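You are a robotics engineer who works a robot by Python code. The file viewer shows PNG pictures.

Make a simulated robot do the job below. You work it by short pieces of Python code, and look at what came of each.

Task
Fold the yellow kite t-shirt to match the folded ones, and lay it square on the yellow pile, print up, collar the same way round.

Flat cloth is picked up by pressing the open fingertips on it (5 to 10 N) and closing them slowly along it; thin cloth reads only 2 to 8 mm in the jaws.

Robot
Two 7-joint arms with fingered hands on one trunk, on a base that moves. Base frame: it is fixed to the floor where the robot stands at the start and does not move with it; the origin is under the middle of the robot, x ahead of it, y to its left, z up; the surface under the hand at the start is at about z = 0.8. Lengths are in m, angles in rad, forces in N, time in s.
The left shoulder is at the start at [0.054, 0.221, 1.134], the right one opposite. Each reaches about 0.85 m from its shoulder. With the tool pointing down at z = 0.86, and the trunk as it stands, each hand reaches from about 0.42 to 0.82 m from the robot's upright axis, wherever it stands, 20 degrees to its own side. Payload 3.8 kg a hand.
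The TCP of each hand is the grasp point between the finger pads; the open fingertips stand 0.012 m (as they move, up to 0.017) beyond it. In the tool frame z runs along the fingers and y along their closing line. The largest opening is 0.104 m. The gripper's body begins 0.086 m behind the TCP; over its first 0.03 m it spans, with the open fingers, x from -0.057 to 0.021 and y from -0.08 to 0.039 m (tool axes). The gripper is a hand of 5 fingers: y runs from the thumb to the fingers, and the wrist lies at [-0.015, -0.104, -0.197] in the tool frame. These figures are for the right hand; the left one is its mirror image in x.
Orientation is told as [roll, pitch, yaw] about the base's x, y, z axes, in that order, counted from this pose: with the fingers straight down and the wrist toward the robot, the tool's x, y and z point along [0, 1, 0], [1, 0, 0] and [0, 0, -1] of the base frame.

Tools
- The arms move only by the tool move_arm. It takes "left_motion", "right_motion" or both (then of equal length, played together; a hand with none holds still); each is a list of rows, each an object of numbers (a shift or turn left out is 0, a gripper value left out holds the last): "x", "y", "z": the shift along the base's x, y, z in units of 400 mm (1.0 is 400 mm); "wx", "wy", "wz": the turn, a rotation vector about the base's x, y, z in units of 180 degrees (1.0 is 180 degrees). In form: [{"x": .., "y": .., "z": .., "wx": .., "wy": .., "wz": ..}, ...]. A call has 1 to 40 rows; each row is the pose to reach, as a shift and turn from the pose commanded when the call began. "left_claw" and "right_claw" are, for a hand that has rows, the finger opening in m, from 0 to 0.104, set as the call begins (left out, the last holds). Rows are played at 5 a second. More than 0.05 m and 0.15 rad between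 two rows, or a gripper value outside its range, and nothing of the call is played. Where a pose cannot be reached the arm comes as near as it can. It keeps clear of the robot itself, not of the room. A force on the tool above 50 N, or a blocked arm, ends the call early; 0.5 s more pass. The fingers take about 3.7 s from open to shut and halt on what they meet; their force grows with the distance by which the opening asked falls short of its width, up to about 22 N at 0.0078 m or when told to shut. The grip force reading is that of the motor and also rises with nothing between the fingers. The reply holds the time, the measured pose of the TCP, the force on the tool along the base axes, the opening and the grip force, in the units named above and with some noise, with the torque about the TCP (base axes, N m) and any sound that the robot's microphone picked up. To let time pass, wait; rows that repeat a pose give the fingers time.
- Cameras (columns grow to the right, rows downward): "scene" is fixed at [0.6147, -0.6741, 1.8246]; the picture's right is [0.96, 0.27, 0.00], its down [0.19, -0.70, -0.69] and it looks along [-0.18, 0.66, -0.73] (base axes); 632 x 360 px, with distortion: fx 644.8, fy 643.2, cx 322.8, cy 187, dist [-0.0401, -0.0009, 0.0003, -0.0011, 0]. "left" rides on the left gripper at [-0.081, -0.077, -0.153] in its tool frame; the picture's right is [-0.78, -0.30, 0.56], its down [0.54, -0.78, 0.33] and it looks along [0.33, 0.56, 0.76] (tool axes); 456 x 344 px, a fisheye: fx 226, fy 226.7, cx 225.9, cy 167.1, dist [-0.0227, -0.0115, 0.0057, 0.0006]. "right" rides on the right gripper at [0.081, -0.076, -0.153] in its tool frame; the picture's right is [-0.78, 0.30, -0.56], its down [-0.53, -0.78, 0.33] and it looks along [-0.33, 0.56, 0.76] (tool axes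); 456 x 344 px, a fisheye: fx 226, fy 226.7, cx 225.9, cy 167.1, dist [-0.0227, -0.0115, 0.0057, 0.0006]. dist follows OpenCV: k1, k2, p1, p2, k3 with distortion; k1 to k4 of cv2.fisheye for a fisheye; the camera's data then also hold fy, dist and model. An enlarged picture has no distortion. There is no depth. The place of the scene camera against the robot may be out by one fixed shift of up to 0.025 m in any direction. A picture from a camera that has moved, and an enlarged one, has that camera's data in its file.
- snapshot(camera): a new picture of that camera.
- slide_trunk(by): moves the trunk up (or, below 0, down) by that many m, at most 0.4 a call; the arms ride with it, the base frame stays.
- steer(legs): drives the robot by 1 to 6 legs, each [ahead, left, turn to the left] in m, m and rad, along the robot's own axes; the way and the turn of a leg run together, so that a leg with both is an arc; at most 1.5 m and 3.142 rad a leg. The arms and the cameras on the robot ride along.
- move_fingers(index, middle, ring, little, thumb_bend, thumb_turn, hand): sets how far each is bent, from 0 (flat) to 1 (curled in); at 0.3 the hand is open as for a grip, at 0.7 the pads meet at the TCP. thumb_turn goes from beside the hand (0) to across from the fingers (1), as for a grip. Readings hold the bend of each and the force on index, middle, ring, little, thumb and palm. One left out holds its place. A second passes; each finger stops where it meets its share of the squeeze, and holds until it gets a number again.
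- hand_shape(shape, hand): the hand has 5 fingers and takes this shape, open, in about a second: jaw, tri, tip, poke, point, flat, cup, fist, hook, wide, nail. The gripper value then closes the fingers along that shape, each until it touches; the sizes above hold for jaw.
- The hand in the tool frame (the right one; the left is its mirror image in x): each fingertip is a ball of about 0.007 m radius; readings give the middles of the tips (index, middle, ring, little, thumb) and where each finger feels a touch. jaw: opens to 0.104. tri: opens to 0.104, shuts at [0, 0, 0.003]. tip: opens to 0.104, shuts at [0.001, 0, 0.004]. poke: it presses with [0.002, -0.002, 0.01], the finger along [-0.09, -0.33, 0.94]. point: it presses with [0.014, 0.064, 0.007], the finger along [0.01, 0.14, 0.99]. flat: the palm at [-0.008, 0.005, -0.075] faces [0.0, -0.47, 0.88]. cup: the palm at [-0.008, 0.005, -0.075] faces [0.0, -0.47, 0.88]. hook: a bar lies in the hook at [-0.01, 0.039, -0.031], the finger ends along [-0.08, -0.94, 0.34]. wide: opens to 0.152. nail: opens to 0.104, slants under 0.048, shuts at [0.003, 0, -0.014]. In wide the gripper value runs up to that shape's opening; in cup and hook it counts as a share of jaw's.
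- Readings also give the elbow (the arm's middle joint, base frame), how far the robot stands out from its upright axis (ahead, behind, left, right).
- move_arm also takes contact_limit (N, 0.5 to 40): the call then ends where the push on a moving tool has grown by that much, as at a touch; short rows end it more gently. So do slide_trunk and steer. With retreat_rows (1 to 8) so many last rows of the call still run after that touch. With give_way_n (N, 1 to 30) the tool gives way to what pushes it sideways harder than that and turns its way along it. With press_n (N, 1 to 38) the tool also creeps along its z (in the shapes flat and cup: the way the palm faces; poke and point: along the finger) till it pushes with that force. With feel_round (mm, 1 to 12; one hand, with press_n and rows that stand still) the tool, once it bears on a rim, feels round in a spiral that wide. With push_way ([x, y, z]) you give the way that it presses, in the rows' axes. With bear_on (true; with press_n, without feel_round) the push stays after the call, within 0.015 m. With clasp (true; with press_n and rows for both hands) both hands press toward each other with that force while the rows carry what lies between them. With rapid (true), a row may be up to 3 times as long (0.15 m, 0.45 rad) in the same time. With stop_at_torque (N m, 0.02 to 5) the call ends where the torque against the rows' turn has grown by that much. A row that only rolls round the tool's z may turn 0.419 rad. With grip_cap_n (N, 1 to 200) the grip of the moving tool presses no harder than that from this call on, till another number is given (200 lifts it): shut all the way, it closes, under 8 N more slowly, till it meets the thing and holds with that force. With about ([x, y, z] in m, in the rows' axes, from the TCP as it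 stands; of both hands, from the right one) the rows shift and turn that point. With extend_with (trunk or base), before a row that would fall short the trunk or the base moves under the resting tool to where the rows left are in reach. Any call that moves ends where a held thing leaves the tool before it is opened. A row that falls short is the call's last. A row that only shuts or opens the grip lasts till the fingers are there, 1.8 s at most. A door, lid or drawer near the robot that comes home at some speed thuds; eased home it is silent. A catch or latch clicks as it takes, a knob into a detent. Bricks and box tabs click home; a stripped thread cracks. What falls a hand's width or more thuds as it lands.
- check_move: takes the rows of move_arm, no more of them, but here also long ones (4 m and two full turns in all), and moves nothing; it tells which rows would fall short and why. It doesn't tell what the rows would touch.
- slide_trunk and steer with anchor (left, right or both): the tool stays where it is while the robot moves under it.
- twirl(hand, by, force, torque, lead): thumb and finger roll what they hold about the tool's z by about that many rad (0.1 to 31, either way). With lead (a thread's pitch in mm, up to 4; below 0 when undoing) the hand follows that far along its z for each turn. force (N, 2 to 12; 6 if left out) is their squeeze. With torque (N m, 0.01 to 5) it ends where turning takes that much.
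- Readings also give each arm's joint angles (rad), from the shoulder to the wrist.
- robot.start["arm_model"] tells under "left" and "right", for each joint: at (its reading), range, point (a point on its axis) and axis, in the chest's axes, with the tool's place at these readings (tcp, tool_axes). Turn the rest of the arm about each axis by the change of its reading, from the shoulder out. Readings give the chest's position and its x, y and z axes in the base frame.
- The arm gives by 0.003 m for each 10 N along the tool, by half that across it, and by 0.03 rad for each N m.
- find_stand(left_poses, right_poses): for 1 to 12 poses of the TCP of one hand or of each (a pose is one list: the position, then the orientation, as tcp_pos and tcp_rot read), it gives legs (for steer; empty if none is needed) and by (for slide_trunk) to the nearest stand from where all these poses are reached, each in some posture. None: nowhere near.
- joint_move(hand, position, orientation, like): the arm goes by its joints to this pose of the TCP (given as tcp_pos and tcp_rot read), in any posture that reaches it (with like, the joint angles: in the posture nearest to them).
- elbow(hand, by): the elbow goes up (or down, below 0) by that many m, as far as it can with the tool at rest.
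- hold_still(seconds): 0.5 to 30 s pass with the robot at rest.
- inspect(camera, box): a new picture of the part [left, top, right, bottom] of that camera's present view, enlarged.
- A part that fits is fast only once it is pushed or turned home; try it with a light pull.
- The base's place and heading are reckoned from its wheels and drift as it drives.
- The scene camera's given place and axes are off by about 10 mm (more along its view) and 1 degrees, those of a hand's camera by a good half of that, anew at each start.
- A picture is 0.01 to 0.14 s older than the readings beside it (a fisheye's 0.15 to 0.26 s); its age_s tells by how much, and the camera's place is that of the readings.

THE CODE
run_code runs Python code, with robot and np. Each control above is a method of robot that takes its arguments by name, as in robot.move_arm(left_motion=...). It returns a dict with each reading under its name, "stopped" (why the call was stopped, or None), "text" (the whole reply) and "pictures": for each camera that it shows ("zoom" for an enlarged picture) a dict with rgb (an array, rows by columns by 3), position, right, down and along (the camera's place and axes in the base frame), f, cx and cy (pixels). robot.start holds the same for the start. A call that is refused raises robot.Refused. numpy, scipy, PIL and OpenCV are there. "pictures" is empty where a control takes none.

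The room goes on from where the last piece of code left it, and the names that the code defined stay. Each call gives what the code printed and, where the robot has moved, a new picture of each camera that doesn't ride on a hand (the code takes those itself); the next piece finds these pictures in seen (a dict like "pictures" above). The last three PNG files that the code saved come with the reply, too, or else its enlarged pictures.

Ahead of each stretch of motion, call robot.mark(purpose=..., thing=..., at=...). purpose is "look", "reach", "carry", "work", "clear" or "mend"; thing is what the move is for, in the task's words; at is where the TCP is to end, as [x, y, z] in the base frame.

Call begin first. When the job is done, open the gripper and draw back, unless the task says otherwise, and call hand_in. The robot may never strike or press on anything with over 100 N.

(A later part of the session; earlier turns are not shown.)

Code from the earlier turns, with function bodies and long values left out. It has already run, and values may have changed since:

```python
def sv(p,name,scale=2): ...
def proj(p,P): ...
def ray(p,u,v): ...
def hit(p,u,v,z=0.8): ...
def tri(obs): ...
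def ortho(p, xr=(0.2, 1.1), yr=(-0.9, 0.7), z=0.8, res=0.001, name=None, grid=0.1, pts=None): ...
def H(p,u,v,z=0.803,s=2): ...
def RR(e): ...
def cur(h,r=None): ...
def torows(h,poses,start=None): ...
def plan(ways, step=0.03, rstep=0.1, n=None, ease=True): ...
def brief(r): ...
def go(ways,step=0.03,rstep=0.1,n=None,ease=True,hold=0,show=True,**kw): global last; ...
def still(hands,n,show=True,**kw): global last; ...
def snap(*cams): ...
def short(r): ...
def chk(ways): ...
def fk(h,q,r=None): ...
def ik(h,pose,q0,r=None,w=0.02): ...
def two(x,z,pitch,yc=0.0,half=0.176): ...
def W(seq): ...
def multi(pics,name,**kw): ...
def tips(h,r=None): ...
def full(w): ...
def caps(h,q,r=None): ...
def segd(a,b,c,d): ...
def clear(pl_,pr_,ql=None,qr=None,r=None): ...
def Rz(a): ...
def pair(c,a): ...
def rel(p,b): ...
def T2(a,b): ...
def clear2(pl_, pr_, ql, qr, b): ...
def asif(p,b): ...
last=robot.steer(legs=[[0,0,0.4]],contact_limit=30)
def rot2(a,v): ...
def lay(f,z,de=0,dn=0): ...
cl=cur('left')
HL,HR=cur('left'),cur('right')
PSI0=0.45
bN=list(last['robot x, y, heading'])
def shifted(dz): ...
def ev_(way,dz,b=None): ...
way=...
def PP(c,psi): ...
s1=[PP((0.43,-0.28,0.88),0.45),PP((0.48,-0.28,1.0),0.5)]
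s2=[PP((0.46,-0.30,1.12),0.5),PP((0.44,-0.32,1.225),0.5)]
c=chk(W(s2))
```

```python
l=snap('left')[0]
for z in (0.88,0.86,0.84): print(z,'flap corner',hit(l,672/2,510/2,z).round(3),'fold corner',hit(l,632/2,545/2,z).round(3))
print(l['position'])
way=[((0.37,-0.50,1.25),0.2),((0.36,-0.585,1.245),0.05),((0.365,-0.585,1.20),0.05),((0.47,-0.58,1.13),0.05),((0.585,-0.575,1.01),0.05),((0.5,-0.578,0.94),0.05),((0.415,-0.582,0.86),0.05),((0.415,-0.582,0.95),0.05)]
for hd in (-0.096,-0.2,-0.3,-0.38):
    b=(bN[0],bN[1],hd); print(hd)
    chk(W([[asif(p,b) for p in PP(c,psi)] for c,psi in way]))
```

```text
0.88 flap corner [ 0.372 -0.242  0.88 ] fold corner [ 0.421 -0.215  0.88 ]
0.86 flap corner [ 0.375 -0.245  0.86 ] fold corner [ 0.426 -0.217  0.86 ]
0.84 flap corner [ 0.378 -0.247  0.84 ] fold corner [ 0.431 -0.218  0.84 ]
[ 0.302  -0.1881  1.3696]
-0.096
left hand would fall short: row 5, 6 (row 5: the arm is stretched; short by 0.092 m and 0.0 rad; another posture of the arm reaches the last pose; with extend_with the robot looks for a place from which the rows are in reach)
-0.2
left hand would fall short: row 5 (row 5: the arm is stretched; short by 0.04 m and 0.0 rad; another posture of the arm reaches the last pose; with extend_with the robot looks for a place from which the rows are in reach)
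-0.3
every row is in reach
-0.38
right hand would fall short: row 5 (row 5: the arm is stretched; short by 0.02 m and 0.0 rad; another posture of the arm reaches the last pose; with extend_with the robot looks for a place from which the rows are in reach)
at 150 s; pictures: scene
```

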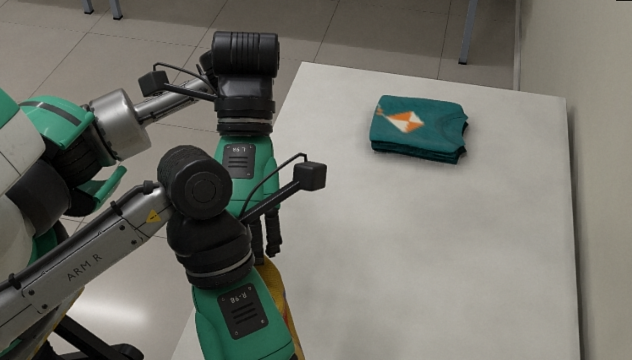

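```python
b=(bN[0],bN[1],-0.3)
way=[((0.325,-0.592,1.25),0.05),((0.32,-0.592,1.21),0.05),((0.37,-0.59,1.19),0.05),((0.47,-0.585,1.12),0.05),((0.585,-0.578,1.01),0.05),((0.415,-0.585,0.86),0.05)]
seq=[[asif(p,b) for p in PP(c,psi)] for c,psi in way]
ev_(way,0,b)
c=chk(W([PP((0.42,-0.38,1.25),0.42)]+seq))
if 'every row' in c['text']:
    robot.mark(purpose='carry',thing='yellow kite t-shirt (to the yellow pile, hem half first)',at=[0.33,-0.66,1.25])
    go(W([PP((0.42,-0.38,1.25),0.42),seq[0]]),step=0.014,rstep=0.05,show=False)
    last=robot.steer(legs=[[0,0,-0.204]],contact_limit=30); brief(last); print(last['robot x, y, heading'])
    l,r=snap('left','right'); sv(l,'a.png');sv(r,'b.png')
    zl=robot.inspect(camera='left',box=[200,130,380,310])['pictures']['zoom']; sv(zl,'c.png',2)
```

```text
(0.325, -0.592, 1.25) err 0.0 0.0 0.0 0.0 L [ 0.22  1.36 -1.37] R [ 0.77  1.56 -1.99] clear 0.048
   (0.32, -0.592, 1.21) err 0.0 0.0 0.0 0.0 L [ 0.27  1.5  -1.3 ] R [ 0.85  1.7  -1.94] clear 0.048
   (0.37, -0.59, 1.19) err 0.0 0.0 0.0 0.0 L [ 0.28  1.4  -1.31] R [ 0.74  1.57 -1.85] clear 0.048
   (0.47, -0.585, 1.12) err 0.0 0.0 0.0 0.0 L [ 0.26  1.15 -1.31] R [ 0.51  1.27 -1.67] clear 0.048
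   (0.585, -0.578, 1.01) err 0.0 0.0 0.0 0.0 L [-0.05  0.32 -1.38] R [ 0.06  0.48 -1.48] clear 0.048
   (0.415, -0.585, 0.86) err 0.0 0.0 0.0 0.0 L [ 0.41  1.52 -0.89] R [ 0.71  1.73 -1.33] clear 0.048
every row is in reach
t 156.9 stopped None
left [0.316, -0.5223, 1.2514] [0.005, -0.105, -1.794] F [-0.3, 0.3, -0.4] gap 0.0073 gf 22.2 ff [0.0, 0.0, 0.0, 0.0, 0.0, 0.0]
right [0.3307, -0.6661, 1.2486] [-0.002, 0.155, -1.237] F [-0.3, 0.7, -0.4] gap 0.0 gf 21.7 ff [0.0, 0.0, 0.0, 0.1, 0.0, 0.1]
[-0.0377, -0.281, -0.296]
at 158 s; pictures: scene, a.png, b.png, c.png
```

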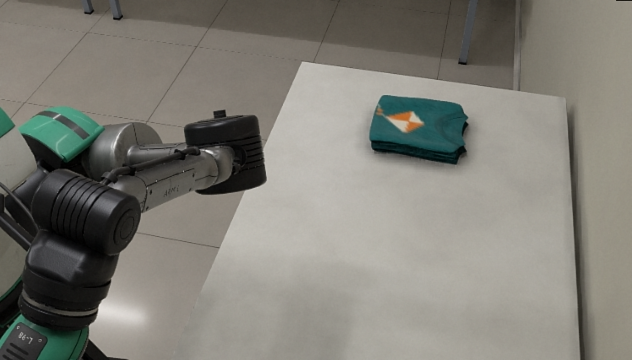

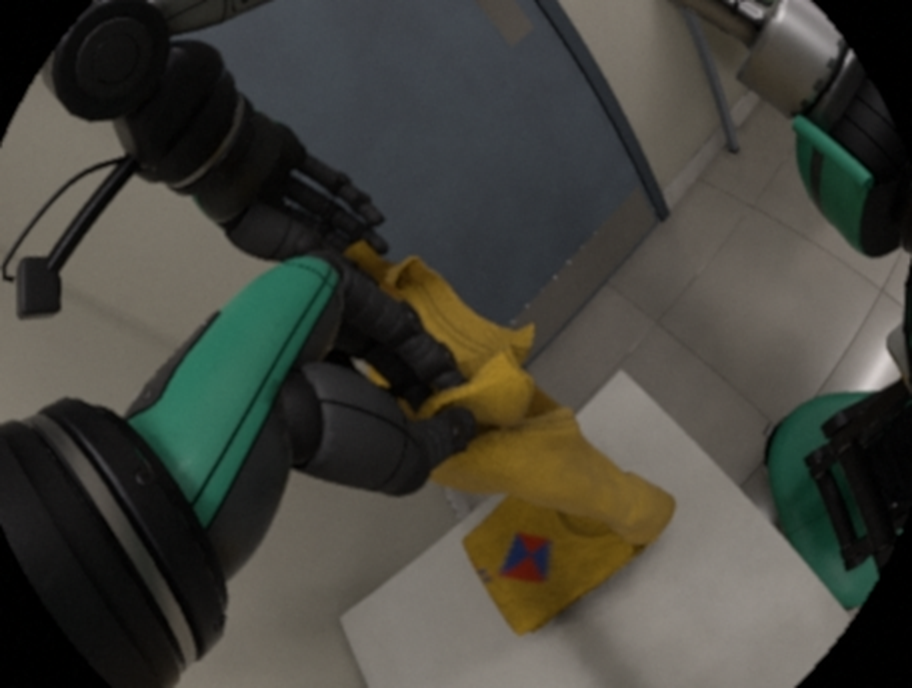

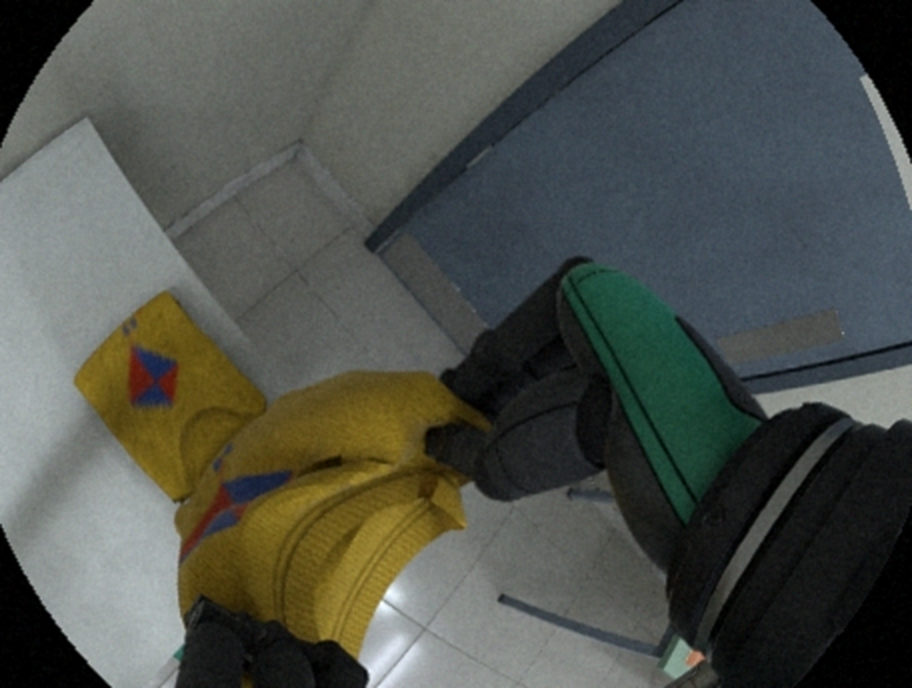

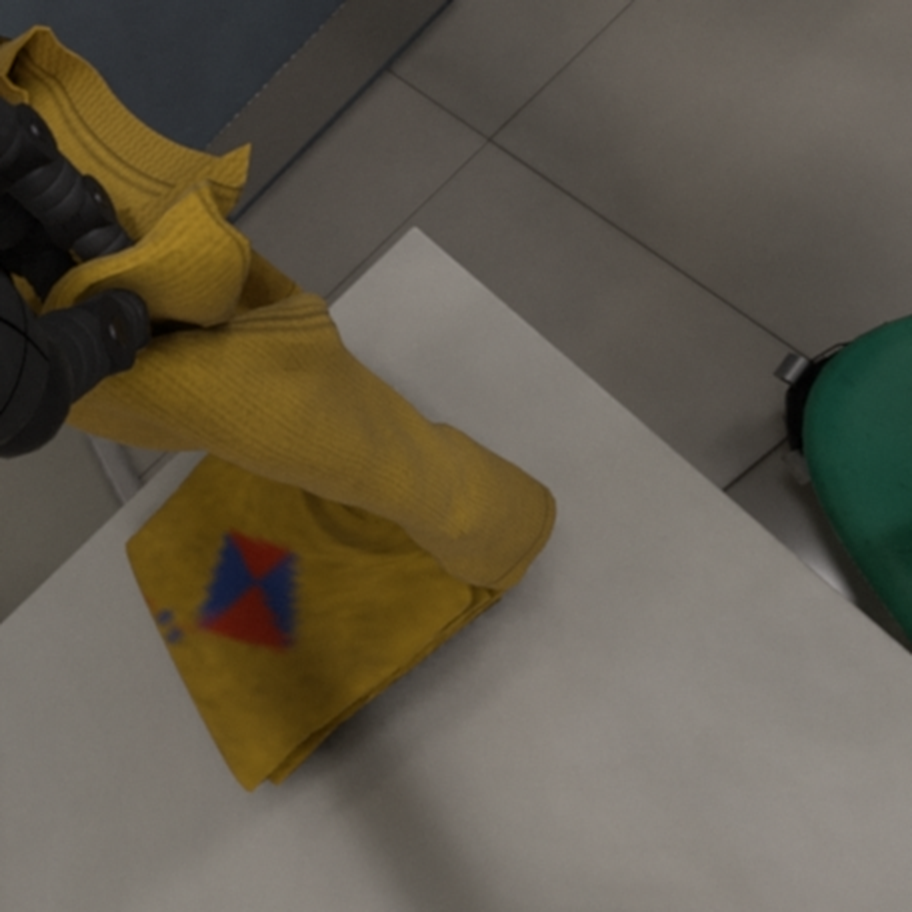

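```python
zr=robot.inspect(camera='right',box=[25,135,155,265])['pictures']['zoom']; sv(zr,'b.png',2)
multi([zl,zr],'a.png',xr=(0.24,0.62),yr=(-0.73,-0.43),z=0.84,res=0.0005,grid=0.05)
print(tri([(zl,253/2,580/2),(r,155/2,378/2)]))
for z in (0.89,0.87,0.85): print(z,[hit(zl,u/2,v/2,z).round(3) for u,v in [(555,500),(505,588),(450,572)]])
```

```text
(array([ 0.48984109, -0.5755817 ,  0.83251389]), [np.float64(0.00045317897664088453), np.float64(0.00045317897664094145)])
0.89 [array([ 0.291, -0.499,  0.89 ]), array([ 0.342, -0.481,  0.89 ]), array([ 0.361, -0.501,  0.89 ])]
0.87 [array([ 0.293, -0.502,  0.87 ]), array([ 0.345, -0.483,  0.87 ]), array([ 0.365, -0.504,  0.87 ])]
0.85 [array([ 0.294, -0.505,  0.85 ]), array([ 0.348, -0.486,  0.85 ]), array([ 0.369, -0.508,  0.85 ])]
at 158 s; pictures: b.png, a.png
```

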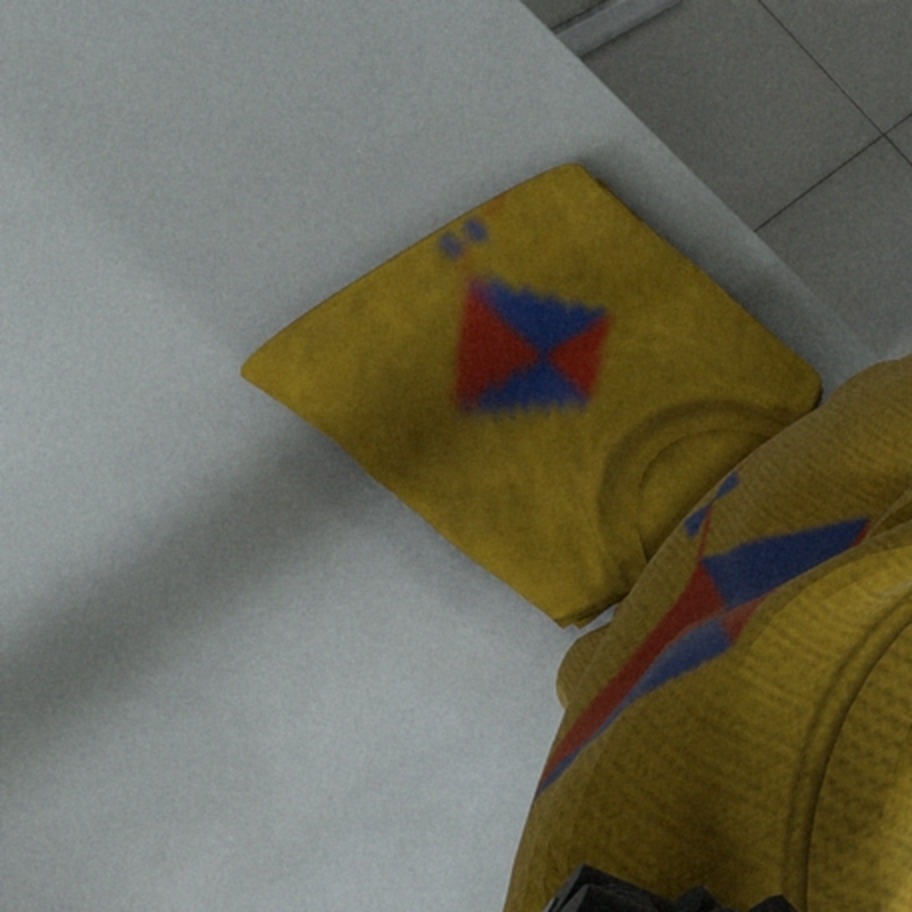

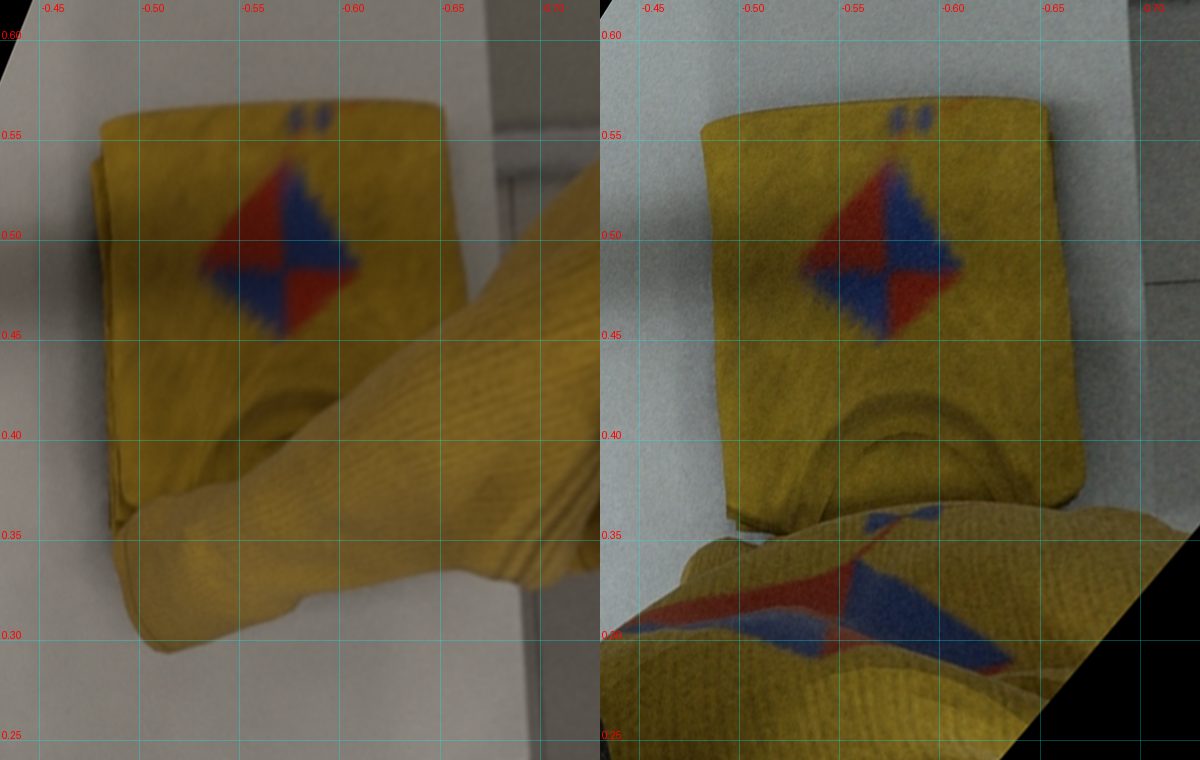

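```python
robot.mark(purpose='work',thing='yellow kite t-shirt (lay the hem half on the yellow pile)',at=[0.57,-0.65,1.02])
PS=0.075
s1=[PP((0.336,-0.6,1.22),PS),PP((0.347,-0.599,1.2),PS),PP((0.39,-0.595,1.18),PS),PP((0.44,-0.59,1.15),PS),PP((0.505,-0.583,1.09),PS)]
s2=[PP((0.545,-0.578,1.045),PS),PP((0.57,-0.575,1.01),PS)]
c=chk(W(s1+s2))
if 'every row' in c['text']:
    go(W(s1),step=0.012,rstep=0.05)
    l,r=snap('left','right'); sv(l,'a.png');sv(r,'b.png')
    zl=robot.inspect(camera='left',box=[230,90,420,280])['pictures']['zoom']; sv(zl,'c.png',2)
```

```text
every row is in reach
t 163.8 stopped None
left [0.4955, -0.5115, 1.0919] [0.007, -0.11, -1.766] F [-0.1, 0.0, -0.2] gap 0.0073 gf 22.1 ff [0.1, 0.0, 0.0, 0.0, 0.1, 0.1]
right [0.5139, -0.654, 1.089] [-0.002, 0.152, -1.216] F [-0.1, 0.7, -0.5] gap 0.0 gf 22.2 ff [0.1, 0.0, 0.0, 0.0, 0.0, 0.0]
["left joints allow a turn about the tool's z of: [0.524, -2.443]", "right joints allow a turn about the tool's z of: [0.698, -2.269]"]
at 164 s; pictures: scene, a.png, b.png, c.png
```

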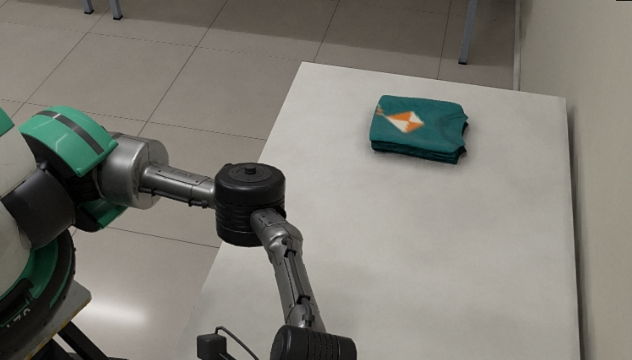

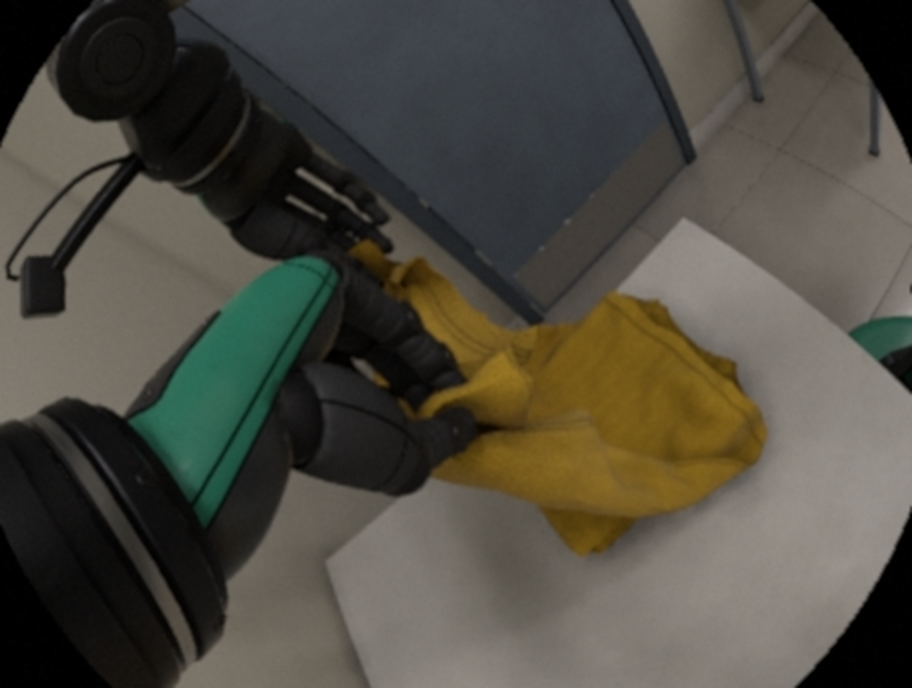

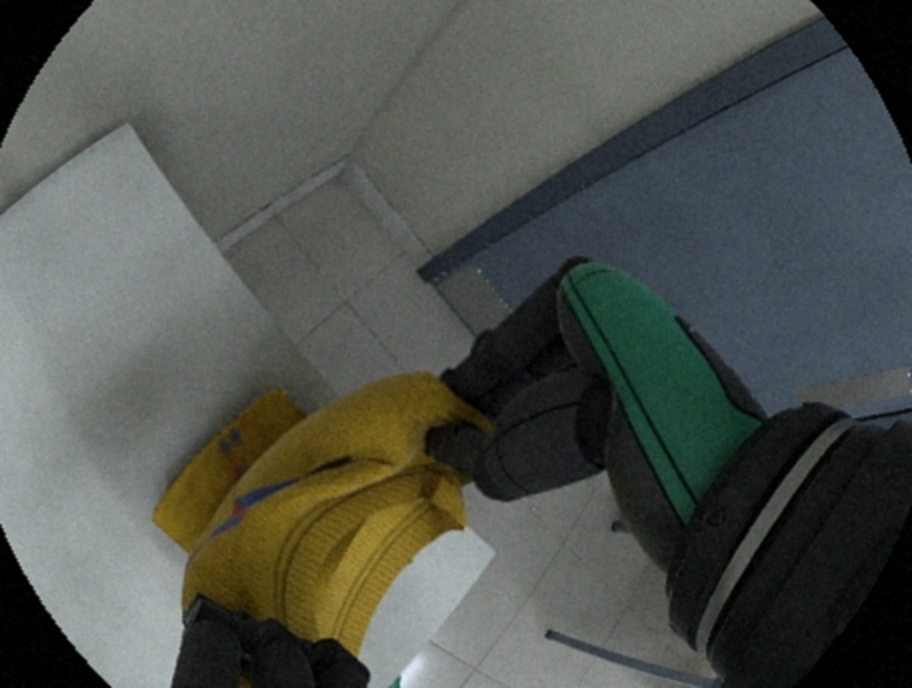

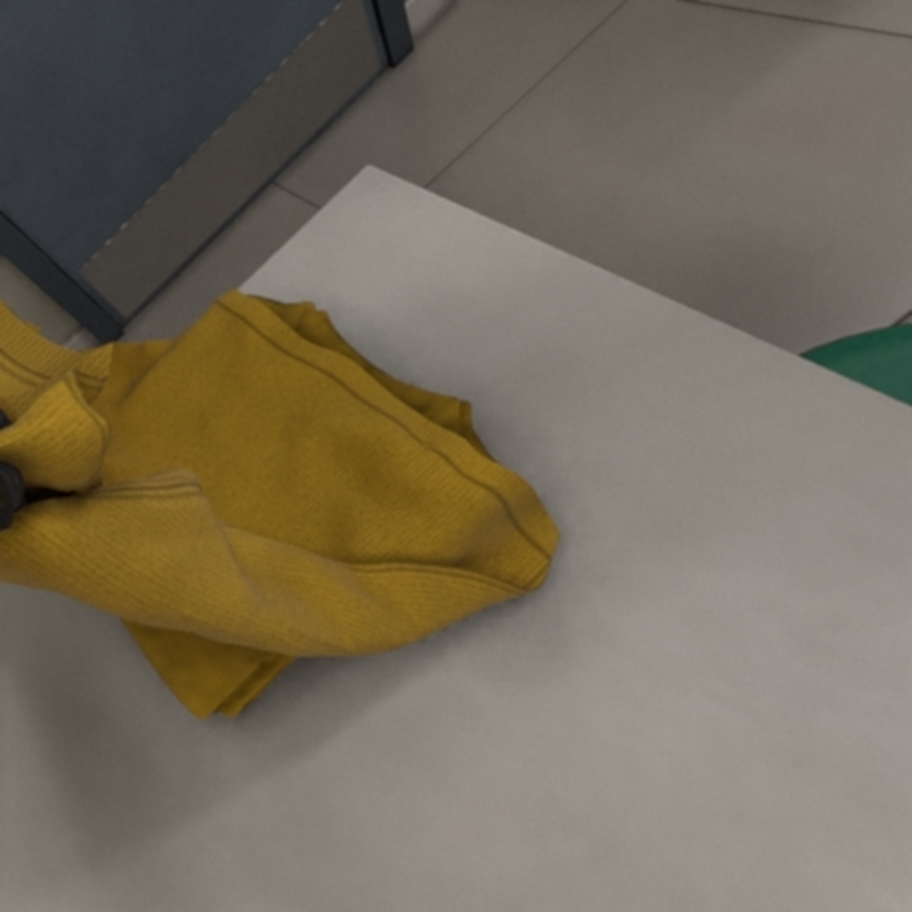

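```python
bN=list(last['robot x, y, heading'])
for b,xc,yh in [((0,-0.17,0),0.5,-0.36),((0,-0.2,0),0.5,-0.37),((-0.01,-0.2,0.0),0.49,-0.37)]:
    print(b,xc,yh)
    way=[((xc,yh-0.03,1.22),1.54),((xc,yh+0.2,1.0),1.54),((xc,yh+0.33,0.88),1.54),((xc,yh+0.38,0.835),1.54)]
    ev_(way,0,b)
    chk(W([[asif(p,b) for p in PP(c,psi)] for c,psi in way]))
```

```text
(0, -0.17, 0) 0.5 -0.36
   (0.5, -0.39, 1.22) err 0.0 0.0 0.0 0.0 L [-0.17  1.22 -1.54] R [ 0.71  1.24 -1.55] clear 0.015
   (0.5, -0.15999999999999998, 1.0) err 0.0 0.0 0.0 0.0 L [ 0.7   2.3  -1.31] R [ 0.35  1.47 -1.18] clear 0.048
   (0.5, -0.02999999999999997, 0.88) err 0.0 0.0 0.0 0.0 L [ 1.2   2.44 -1.01] R [-0.09  1.09 -1.05] clear 0.048
   (0.5, 0.020000000000000018, 0.835) err 0.0 0.0 0.0 0.0 L [ 1.36  2.39 -0.83] R [-0.32  0.76 -1.01] clear 0.048
every row is in reach
(0, -0.2, 0) 0.5 -0.37
   (0.5, -0.4, 1.22) err 0.0 0.0 0.0 0.0 L [-0.1   1.31 -1.56] R [ 0.67  1.24 -1.55] clear 0.021
   (0.5, -0.16999999999999998, 1.0) err 0.0 0.0 0.0 0.0 L [ 0.78  2.33 -1.31] R [ 0.29  1.43 -1.18] clear 0.048
   (0.5, -0.03999999999999998, 0.88) err 0.0 0.0 0.0 0.0 L [ 1.29  2.45 -0.97] R [-0.17  0.99 -1.06] clear 0.048
   (0.5, 0.010000000000000009, 0.835) err 0.0 0.002 0.0 0.01 L [ 1.44  2.39 -0.79] R [-0.38  0.64 -1.1 ] clear 0.047
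every row is in reach
(-0.01, -0.2, 0.0) 0.49 -0.37
   (0.49, -0.4, 1.22) err 0.0 0.0 0.0 0.0 L [-0.1   1.31 -1.56] R [ 0.67  1.24 -1.55] clear 0.021
   (0.49, -0.16999999999999998, 1.0) err 0.0 0.0 0.0 0.0 L [ 0.78  2.33 -1.31] R [ 0.29  1.43 -1.18] clear 0.048
   (0.49, -0.03999999999999998, 0.88) err 0.0 0.0 0.0 0.0 L [ 1.29  2.45 -0.97] R [-0.17  0.99 -1.06] clear 0.048
   (0.49, 0.010000000000000009, 0.835) err 0.0 0.002 0.0 0.01 L [ 1.44  2.39 -0.79] R [-0.38  0.64 -1.1 ] clear 0.047
every row is in reach
at 164 s; pictures: scene
```

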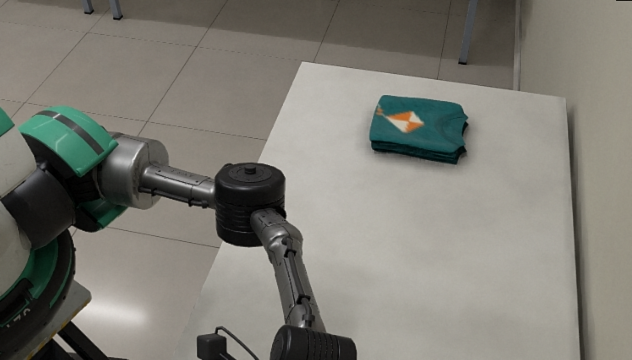

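```python
robot.mark(purpose='mend',thing='yellow kite t-shirt (flaps fell open: take it back to the table to refold)',at=[0.58,-0.31,1.22])
s1=[PP((0.46,-0.585,1.17),0.1),PP((0.44,-0.55,1.25),0.25),PP((0.45,-0.5,1.26),0.5)]
c=chk(W(s1))
if 'every row' in c['text']:
    go(W(s1),step=0.016,rstep=0.06,show=False)
    bT=(-0.005,-0.1,0.0); b0=last['robot x, y, heading']
    th=bT[2]-b0[2]; d=Rz(-b0[2]-th/2)@np.array([bT[0]-b0[0],bT[1]-b0[1],0])/np.sinc(th/2/np.pi); leg=[float(d[0]),float(d[1]),float(th)]; print(leg)
    last=robot.steer(legs=[leg],contact_limit=30); brief(last); print(last['robot x, y, heading'])
    bN=list(last['robot x, y, heading'])
    l,r=snap('left','right'); sv(l,'a.png');sv(r,'b.png')
    sv(robot.inspect(camera='scene',box=[260,100,600,360])['pictures']['zoom'],'c.png',2)
```

```text
every row is in reach
[0.005658097027175328, 0.18461539362756735, 0.296]
t 172.4 stopped None
left [0.474, -0.1202, 1.2613] [0.0, -0.113, -1.039] F [-0.1, 0.3, -0.8] gap 0.0072 gf 21.8 ff [0.1, 0.0, 0.0, 0.0, 0.0, 0.0]
right [0.5812, -0.2148, 1.2586] [-0.002, 0.145, -0.496] F [-0.2, 0.4, -0.5] gap 0.0 gf 22.2 ff [0.0, 0.0, 0.0, 0.0, 0.0, 0.0]
[-0.0015, -0.1029, -0.002]
at 174 s; pictures: scene, a.png, b.png, c.png
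```

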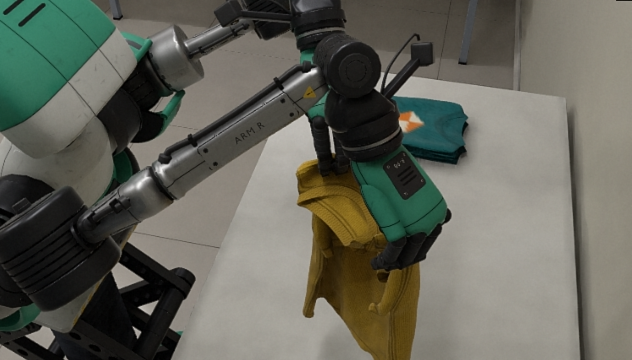

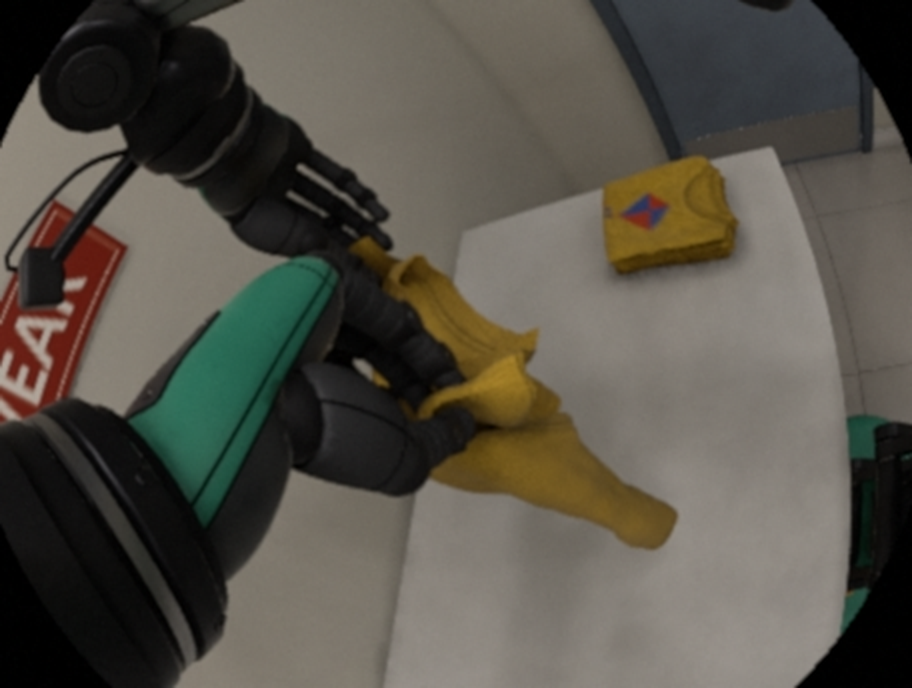

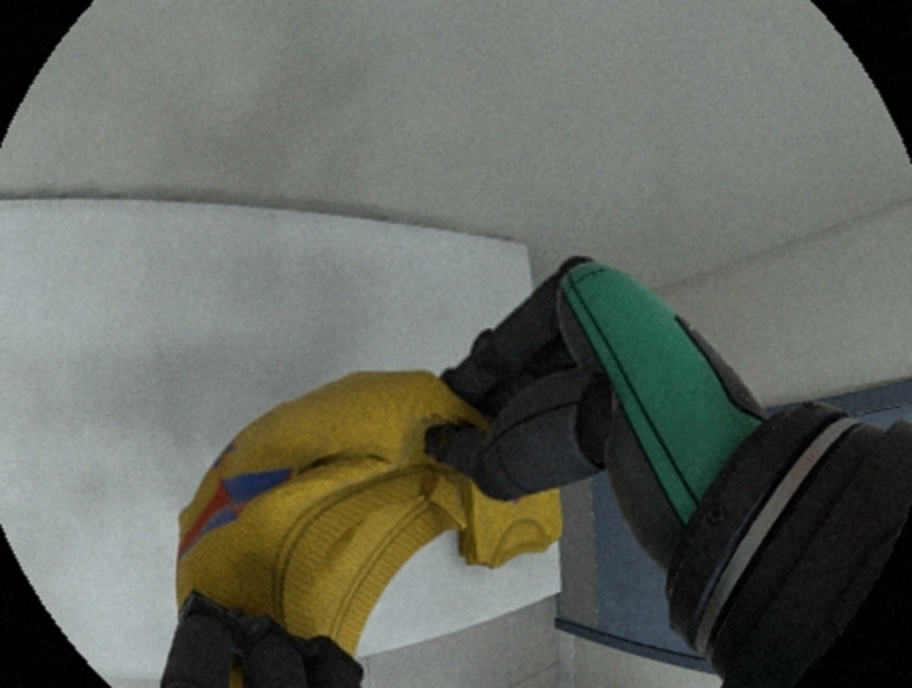

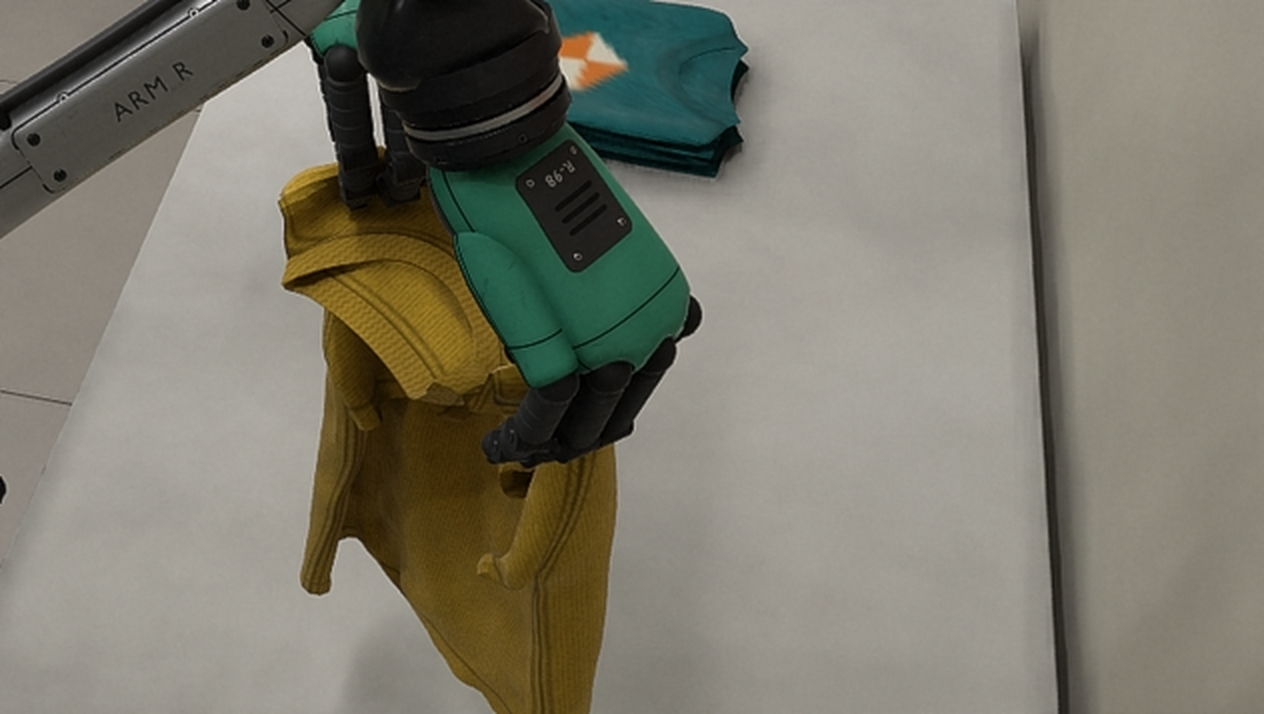

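```python
xc=0.51
way=[((0.52,-0.25,1.22),1.3),((xc,-0.285,1.175),1.52),((xc,-0.23,1.145),1.54),((xc,-0.12,1.07),1.54),((xc,0.0,0.97),1.54)]
way2=[((xc,0.07,0.89),1.54),((xc,0.11,0.84),1.54)]
ev_(way+way2,0)
c=chk(W([PP(*x) for x in way+way2]))
if 'every row' in c['text']:
    robot.mark(purpose='mend',thing='yellow kite t-shirt (lay it print down on the table)',at=[0.58,0.11,0.84])
    go(W([PP(*x) for x in way[:1]]),step=0.016,rstep=0.06,show=False)
    cl_,cr_=caps('left',last['left_joint angles']),caps('right',last['right_joint angles'])
    print(sorted((round(segd(a[0],a[1],b[0],b[1])-a[2]-b[2],3),ka,kb) for ka,a in cl_.items() for kb,b in cr_.items())[:3])
    ev_(way[1:3],0)
```

```text
(0.52, -0.25, 1.22) err 0.0 0.0 0.0 0.0 L [ 0.2   1.52 -1.38] R [ 0.52  1.14 -1.55] clear 0.048
   (0.51, -0.285, 1.175) err 0.0 0.0 0.0 0.0 L [-0.    1.47 -1.43] R [ 0.68  1.32 -1.45] clear 0.029
   (0.51, -0.23, 1.145) err 0.0 0.0 0.0 0.0 L [ 0.19  1.72 -1.42] R [ 0.6   1.37 -1.38] clear 0.046
   (0.51, -0.12, 1.07) err 0.0 0.0 0.0 0.0 L [ 0.58  2.13 -1.32] R [ 0.38  1.38 -1.25] clear 0.048
   (0.51, 0.0, 0.97) err 0.0 0.0 0.0 0.0 L [ 1.05  2.4  -1.14] R [ 0.03  1.17 -1.13] clear 0.048
   (0.51, 0.07, 0.89) err 0.0 0.0 0.0 0.0 L [ 1.3   2.41 -0.93] R [-0.24  0.85 -1.05] clear 0.048
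   (0.51, 0.11, 0.84) err 0.0 0.005 0.0 0.03 L [ 1.4   2.35 -0.78] R [-0.38  0.61 -1.09] clear 0.044
right hand would fall short: row 7 (row 7: joint 2 at its end (1 is at the shoulder); short by 0.01 m and 0.0 rad; the last pose is in reach with the trunk moved by -0.15 m; with extend_with the robot looks for a place from which
at 175 s; pictures: scene
```

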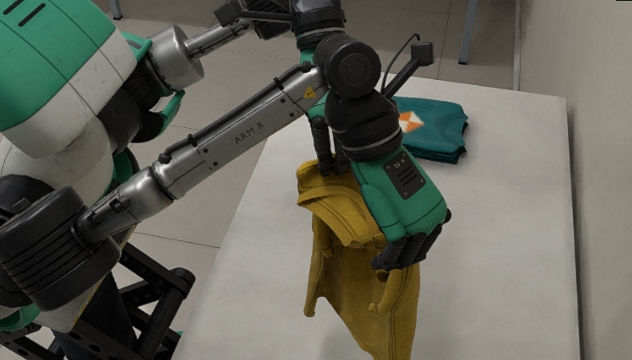

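```python
way=[((0.52,-0.25,1.22),1.3),((xc,-0.28,1.175),1.5),((xc,-0.23,1.145),1.53),((xc,-0.12,1.065),1.54),((xc,0.0,0.95),1.54)]
robot.mark(purpose='mend',thing='yellow kite t-shirt (lay it print down on the table)',at=[0.58,0.0,0.95])
go(W([PP(*x) for x in way]),step=0.016,rstep=0.06)
l,r=snap('left','right'); sv(l,'a.png');sv(r,'b.png')
sv(robot.inspect(camera='scene',box=[240,170,520,360])['pictures']['zoom'],'c.png',2)
```

```text
t 183.3 stopped None
left [0.4384, -0.0025, 0.9515] [0.003, -0.112, -0.298] F [0.0, 0.1, -0.1] gap 0.0072 gf 21.9 ff [0.1, 0.0, 0.1, 0.1, 0.0, 0.0]
right [0.5819, 0.001, 0.9479] [0.002, 0.15, 0.248] F [0.0, 0.0, -0.6] gap 0.0 gf 21.5 ff [0.0, 0.1, 0.1, 0.0, 0.0, 0.0]
["left joints allow a turn about the tool's z of: [2.094, -1.92]", "right joints allow a turn about the tool's z of: [0.873, -1.222]"]
at 184 s; pictures: scene, a.png, b.png, c.png
```

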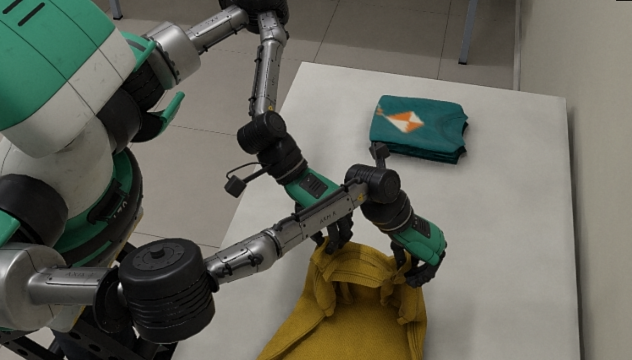

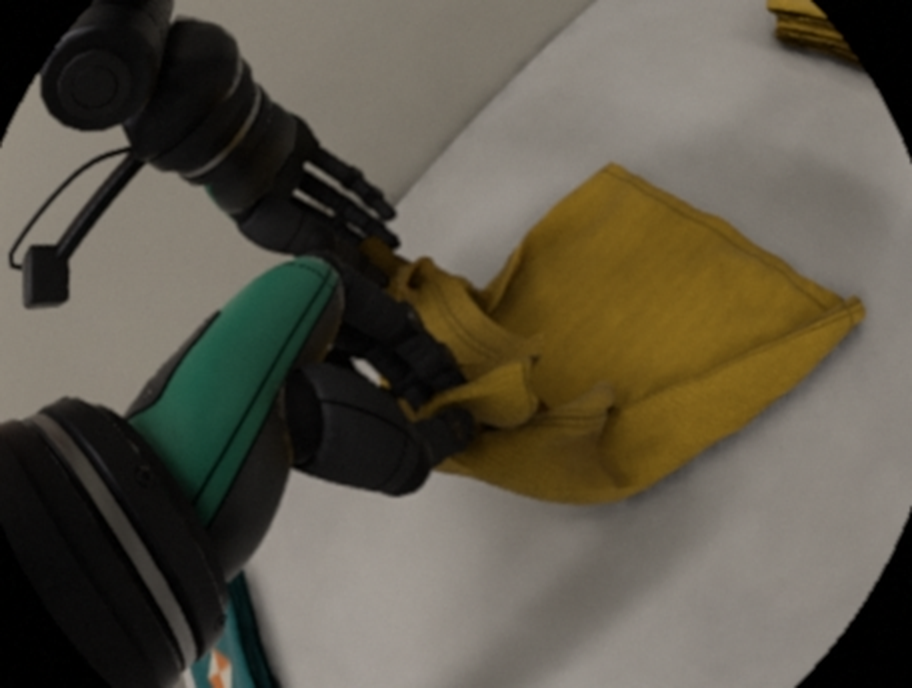

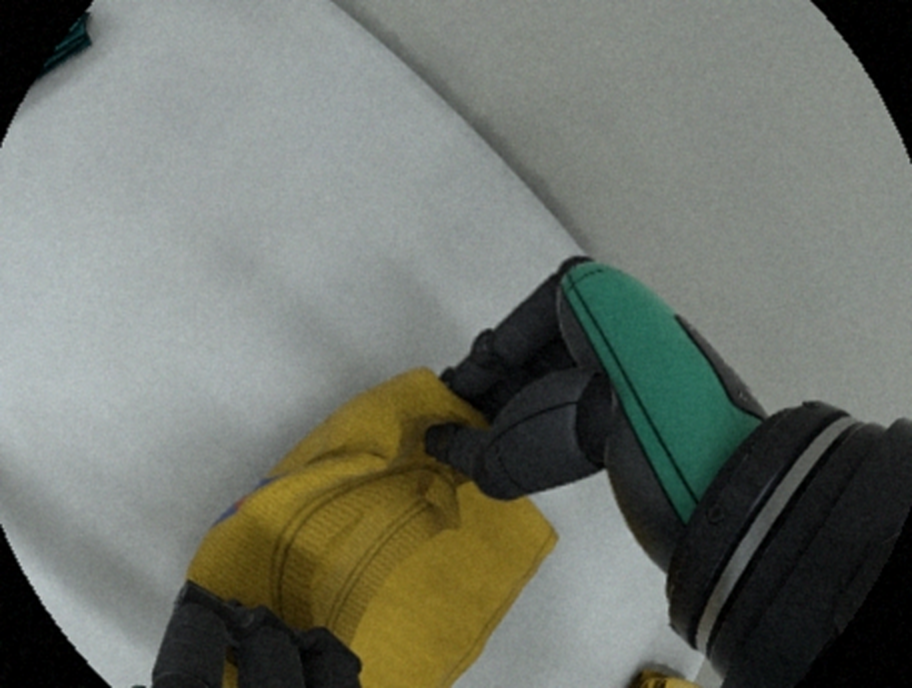

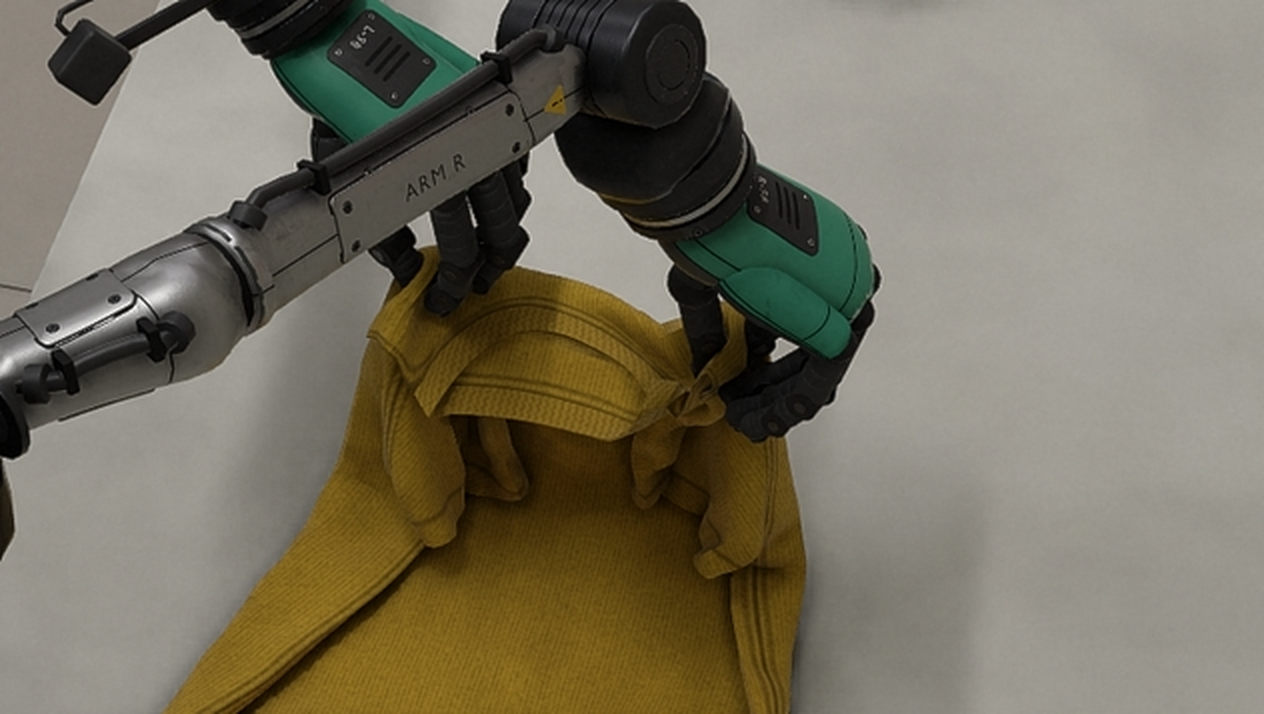

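```python
way=[((xc,0.045,0.9),1.54),((xc,0.075,0.858),1.54)]
c=chk(W([PP(*x) for x in way]))
if 'every row' in c['text']:
    go(W([PP(*x) for x in way]),step=0.012,rstep=0.06)
    l,r=snap('left','right'); sv(l,'a.png');sv(r,'b.png')
    sv(robot.inspect(camera='scene',box=[280,220,480,360])['pictures']['zoom'],'c.png',2)
```

```text
every row is in reach
t 186.4 stopped None
left [0.4383, 0.0734, 0.8593] [0.011, -0.107, -0.301] F [0.0, 0.3, 0.1] gap 0.0072 gf 21.8 ff [0.0, 0.1, 0.0, 0.0, 0.0, 0.0]
right [0.5812, 0.0769, 0.8567] [-0.002, 0.148, 0.253] F [0.1, 0.4, -0.8] gap 0.0 gf 21.8 ff [0.1, 0.0, 0.0, 0.0, 0.0, 0.0]
["left joints allow a turn about the tool's z of: [0.524, -1.92]", "right joints allow a turn about the tool's z of: [0.349, -0.873]"]
at 187 s; pictures: scene, a.png, b.png, c.png
```

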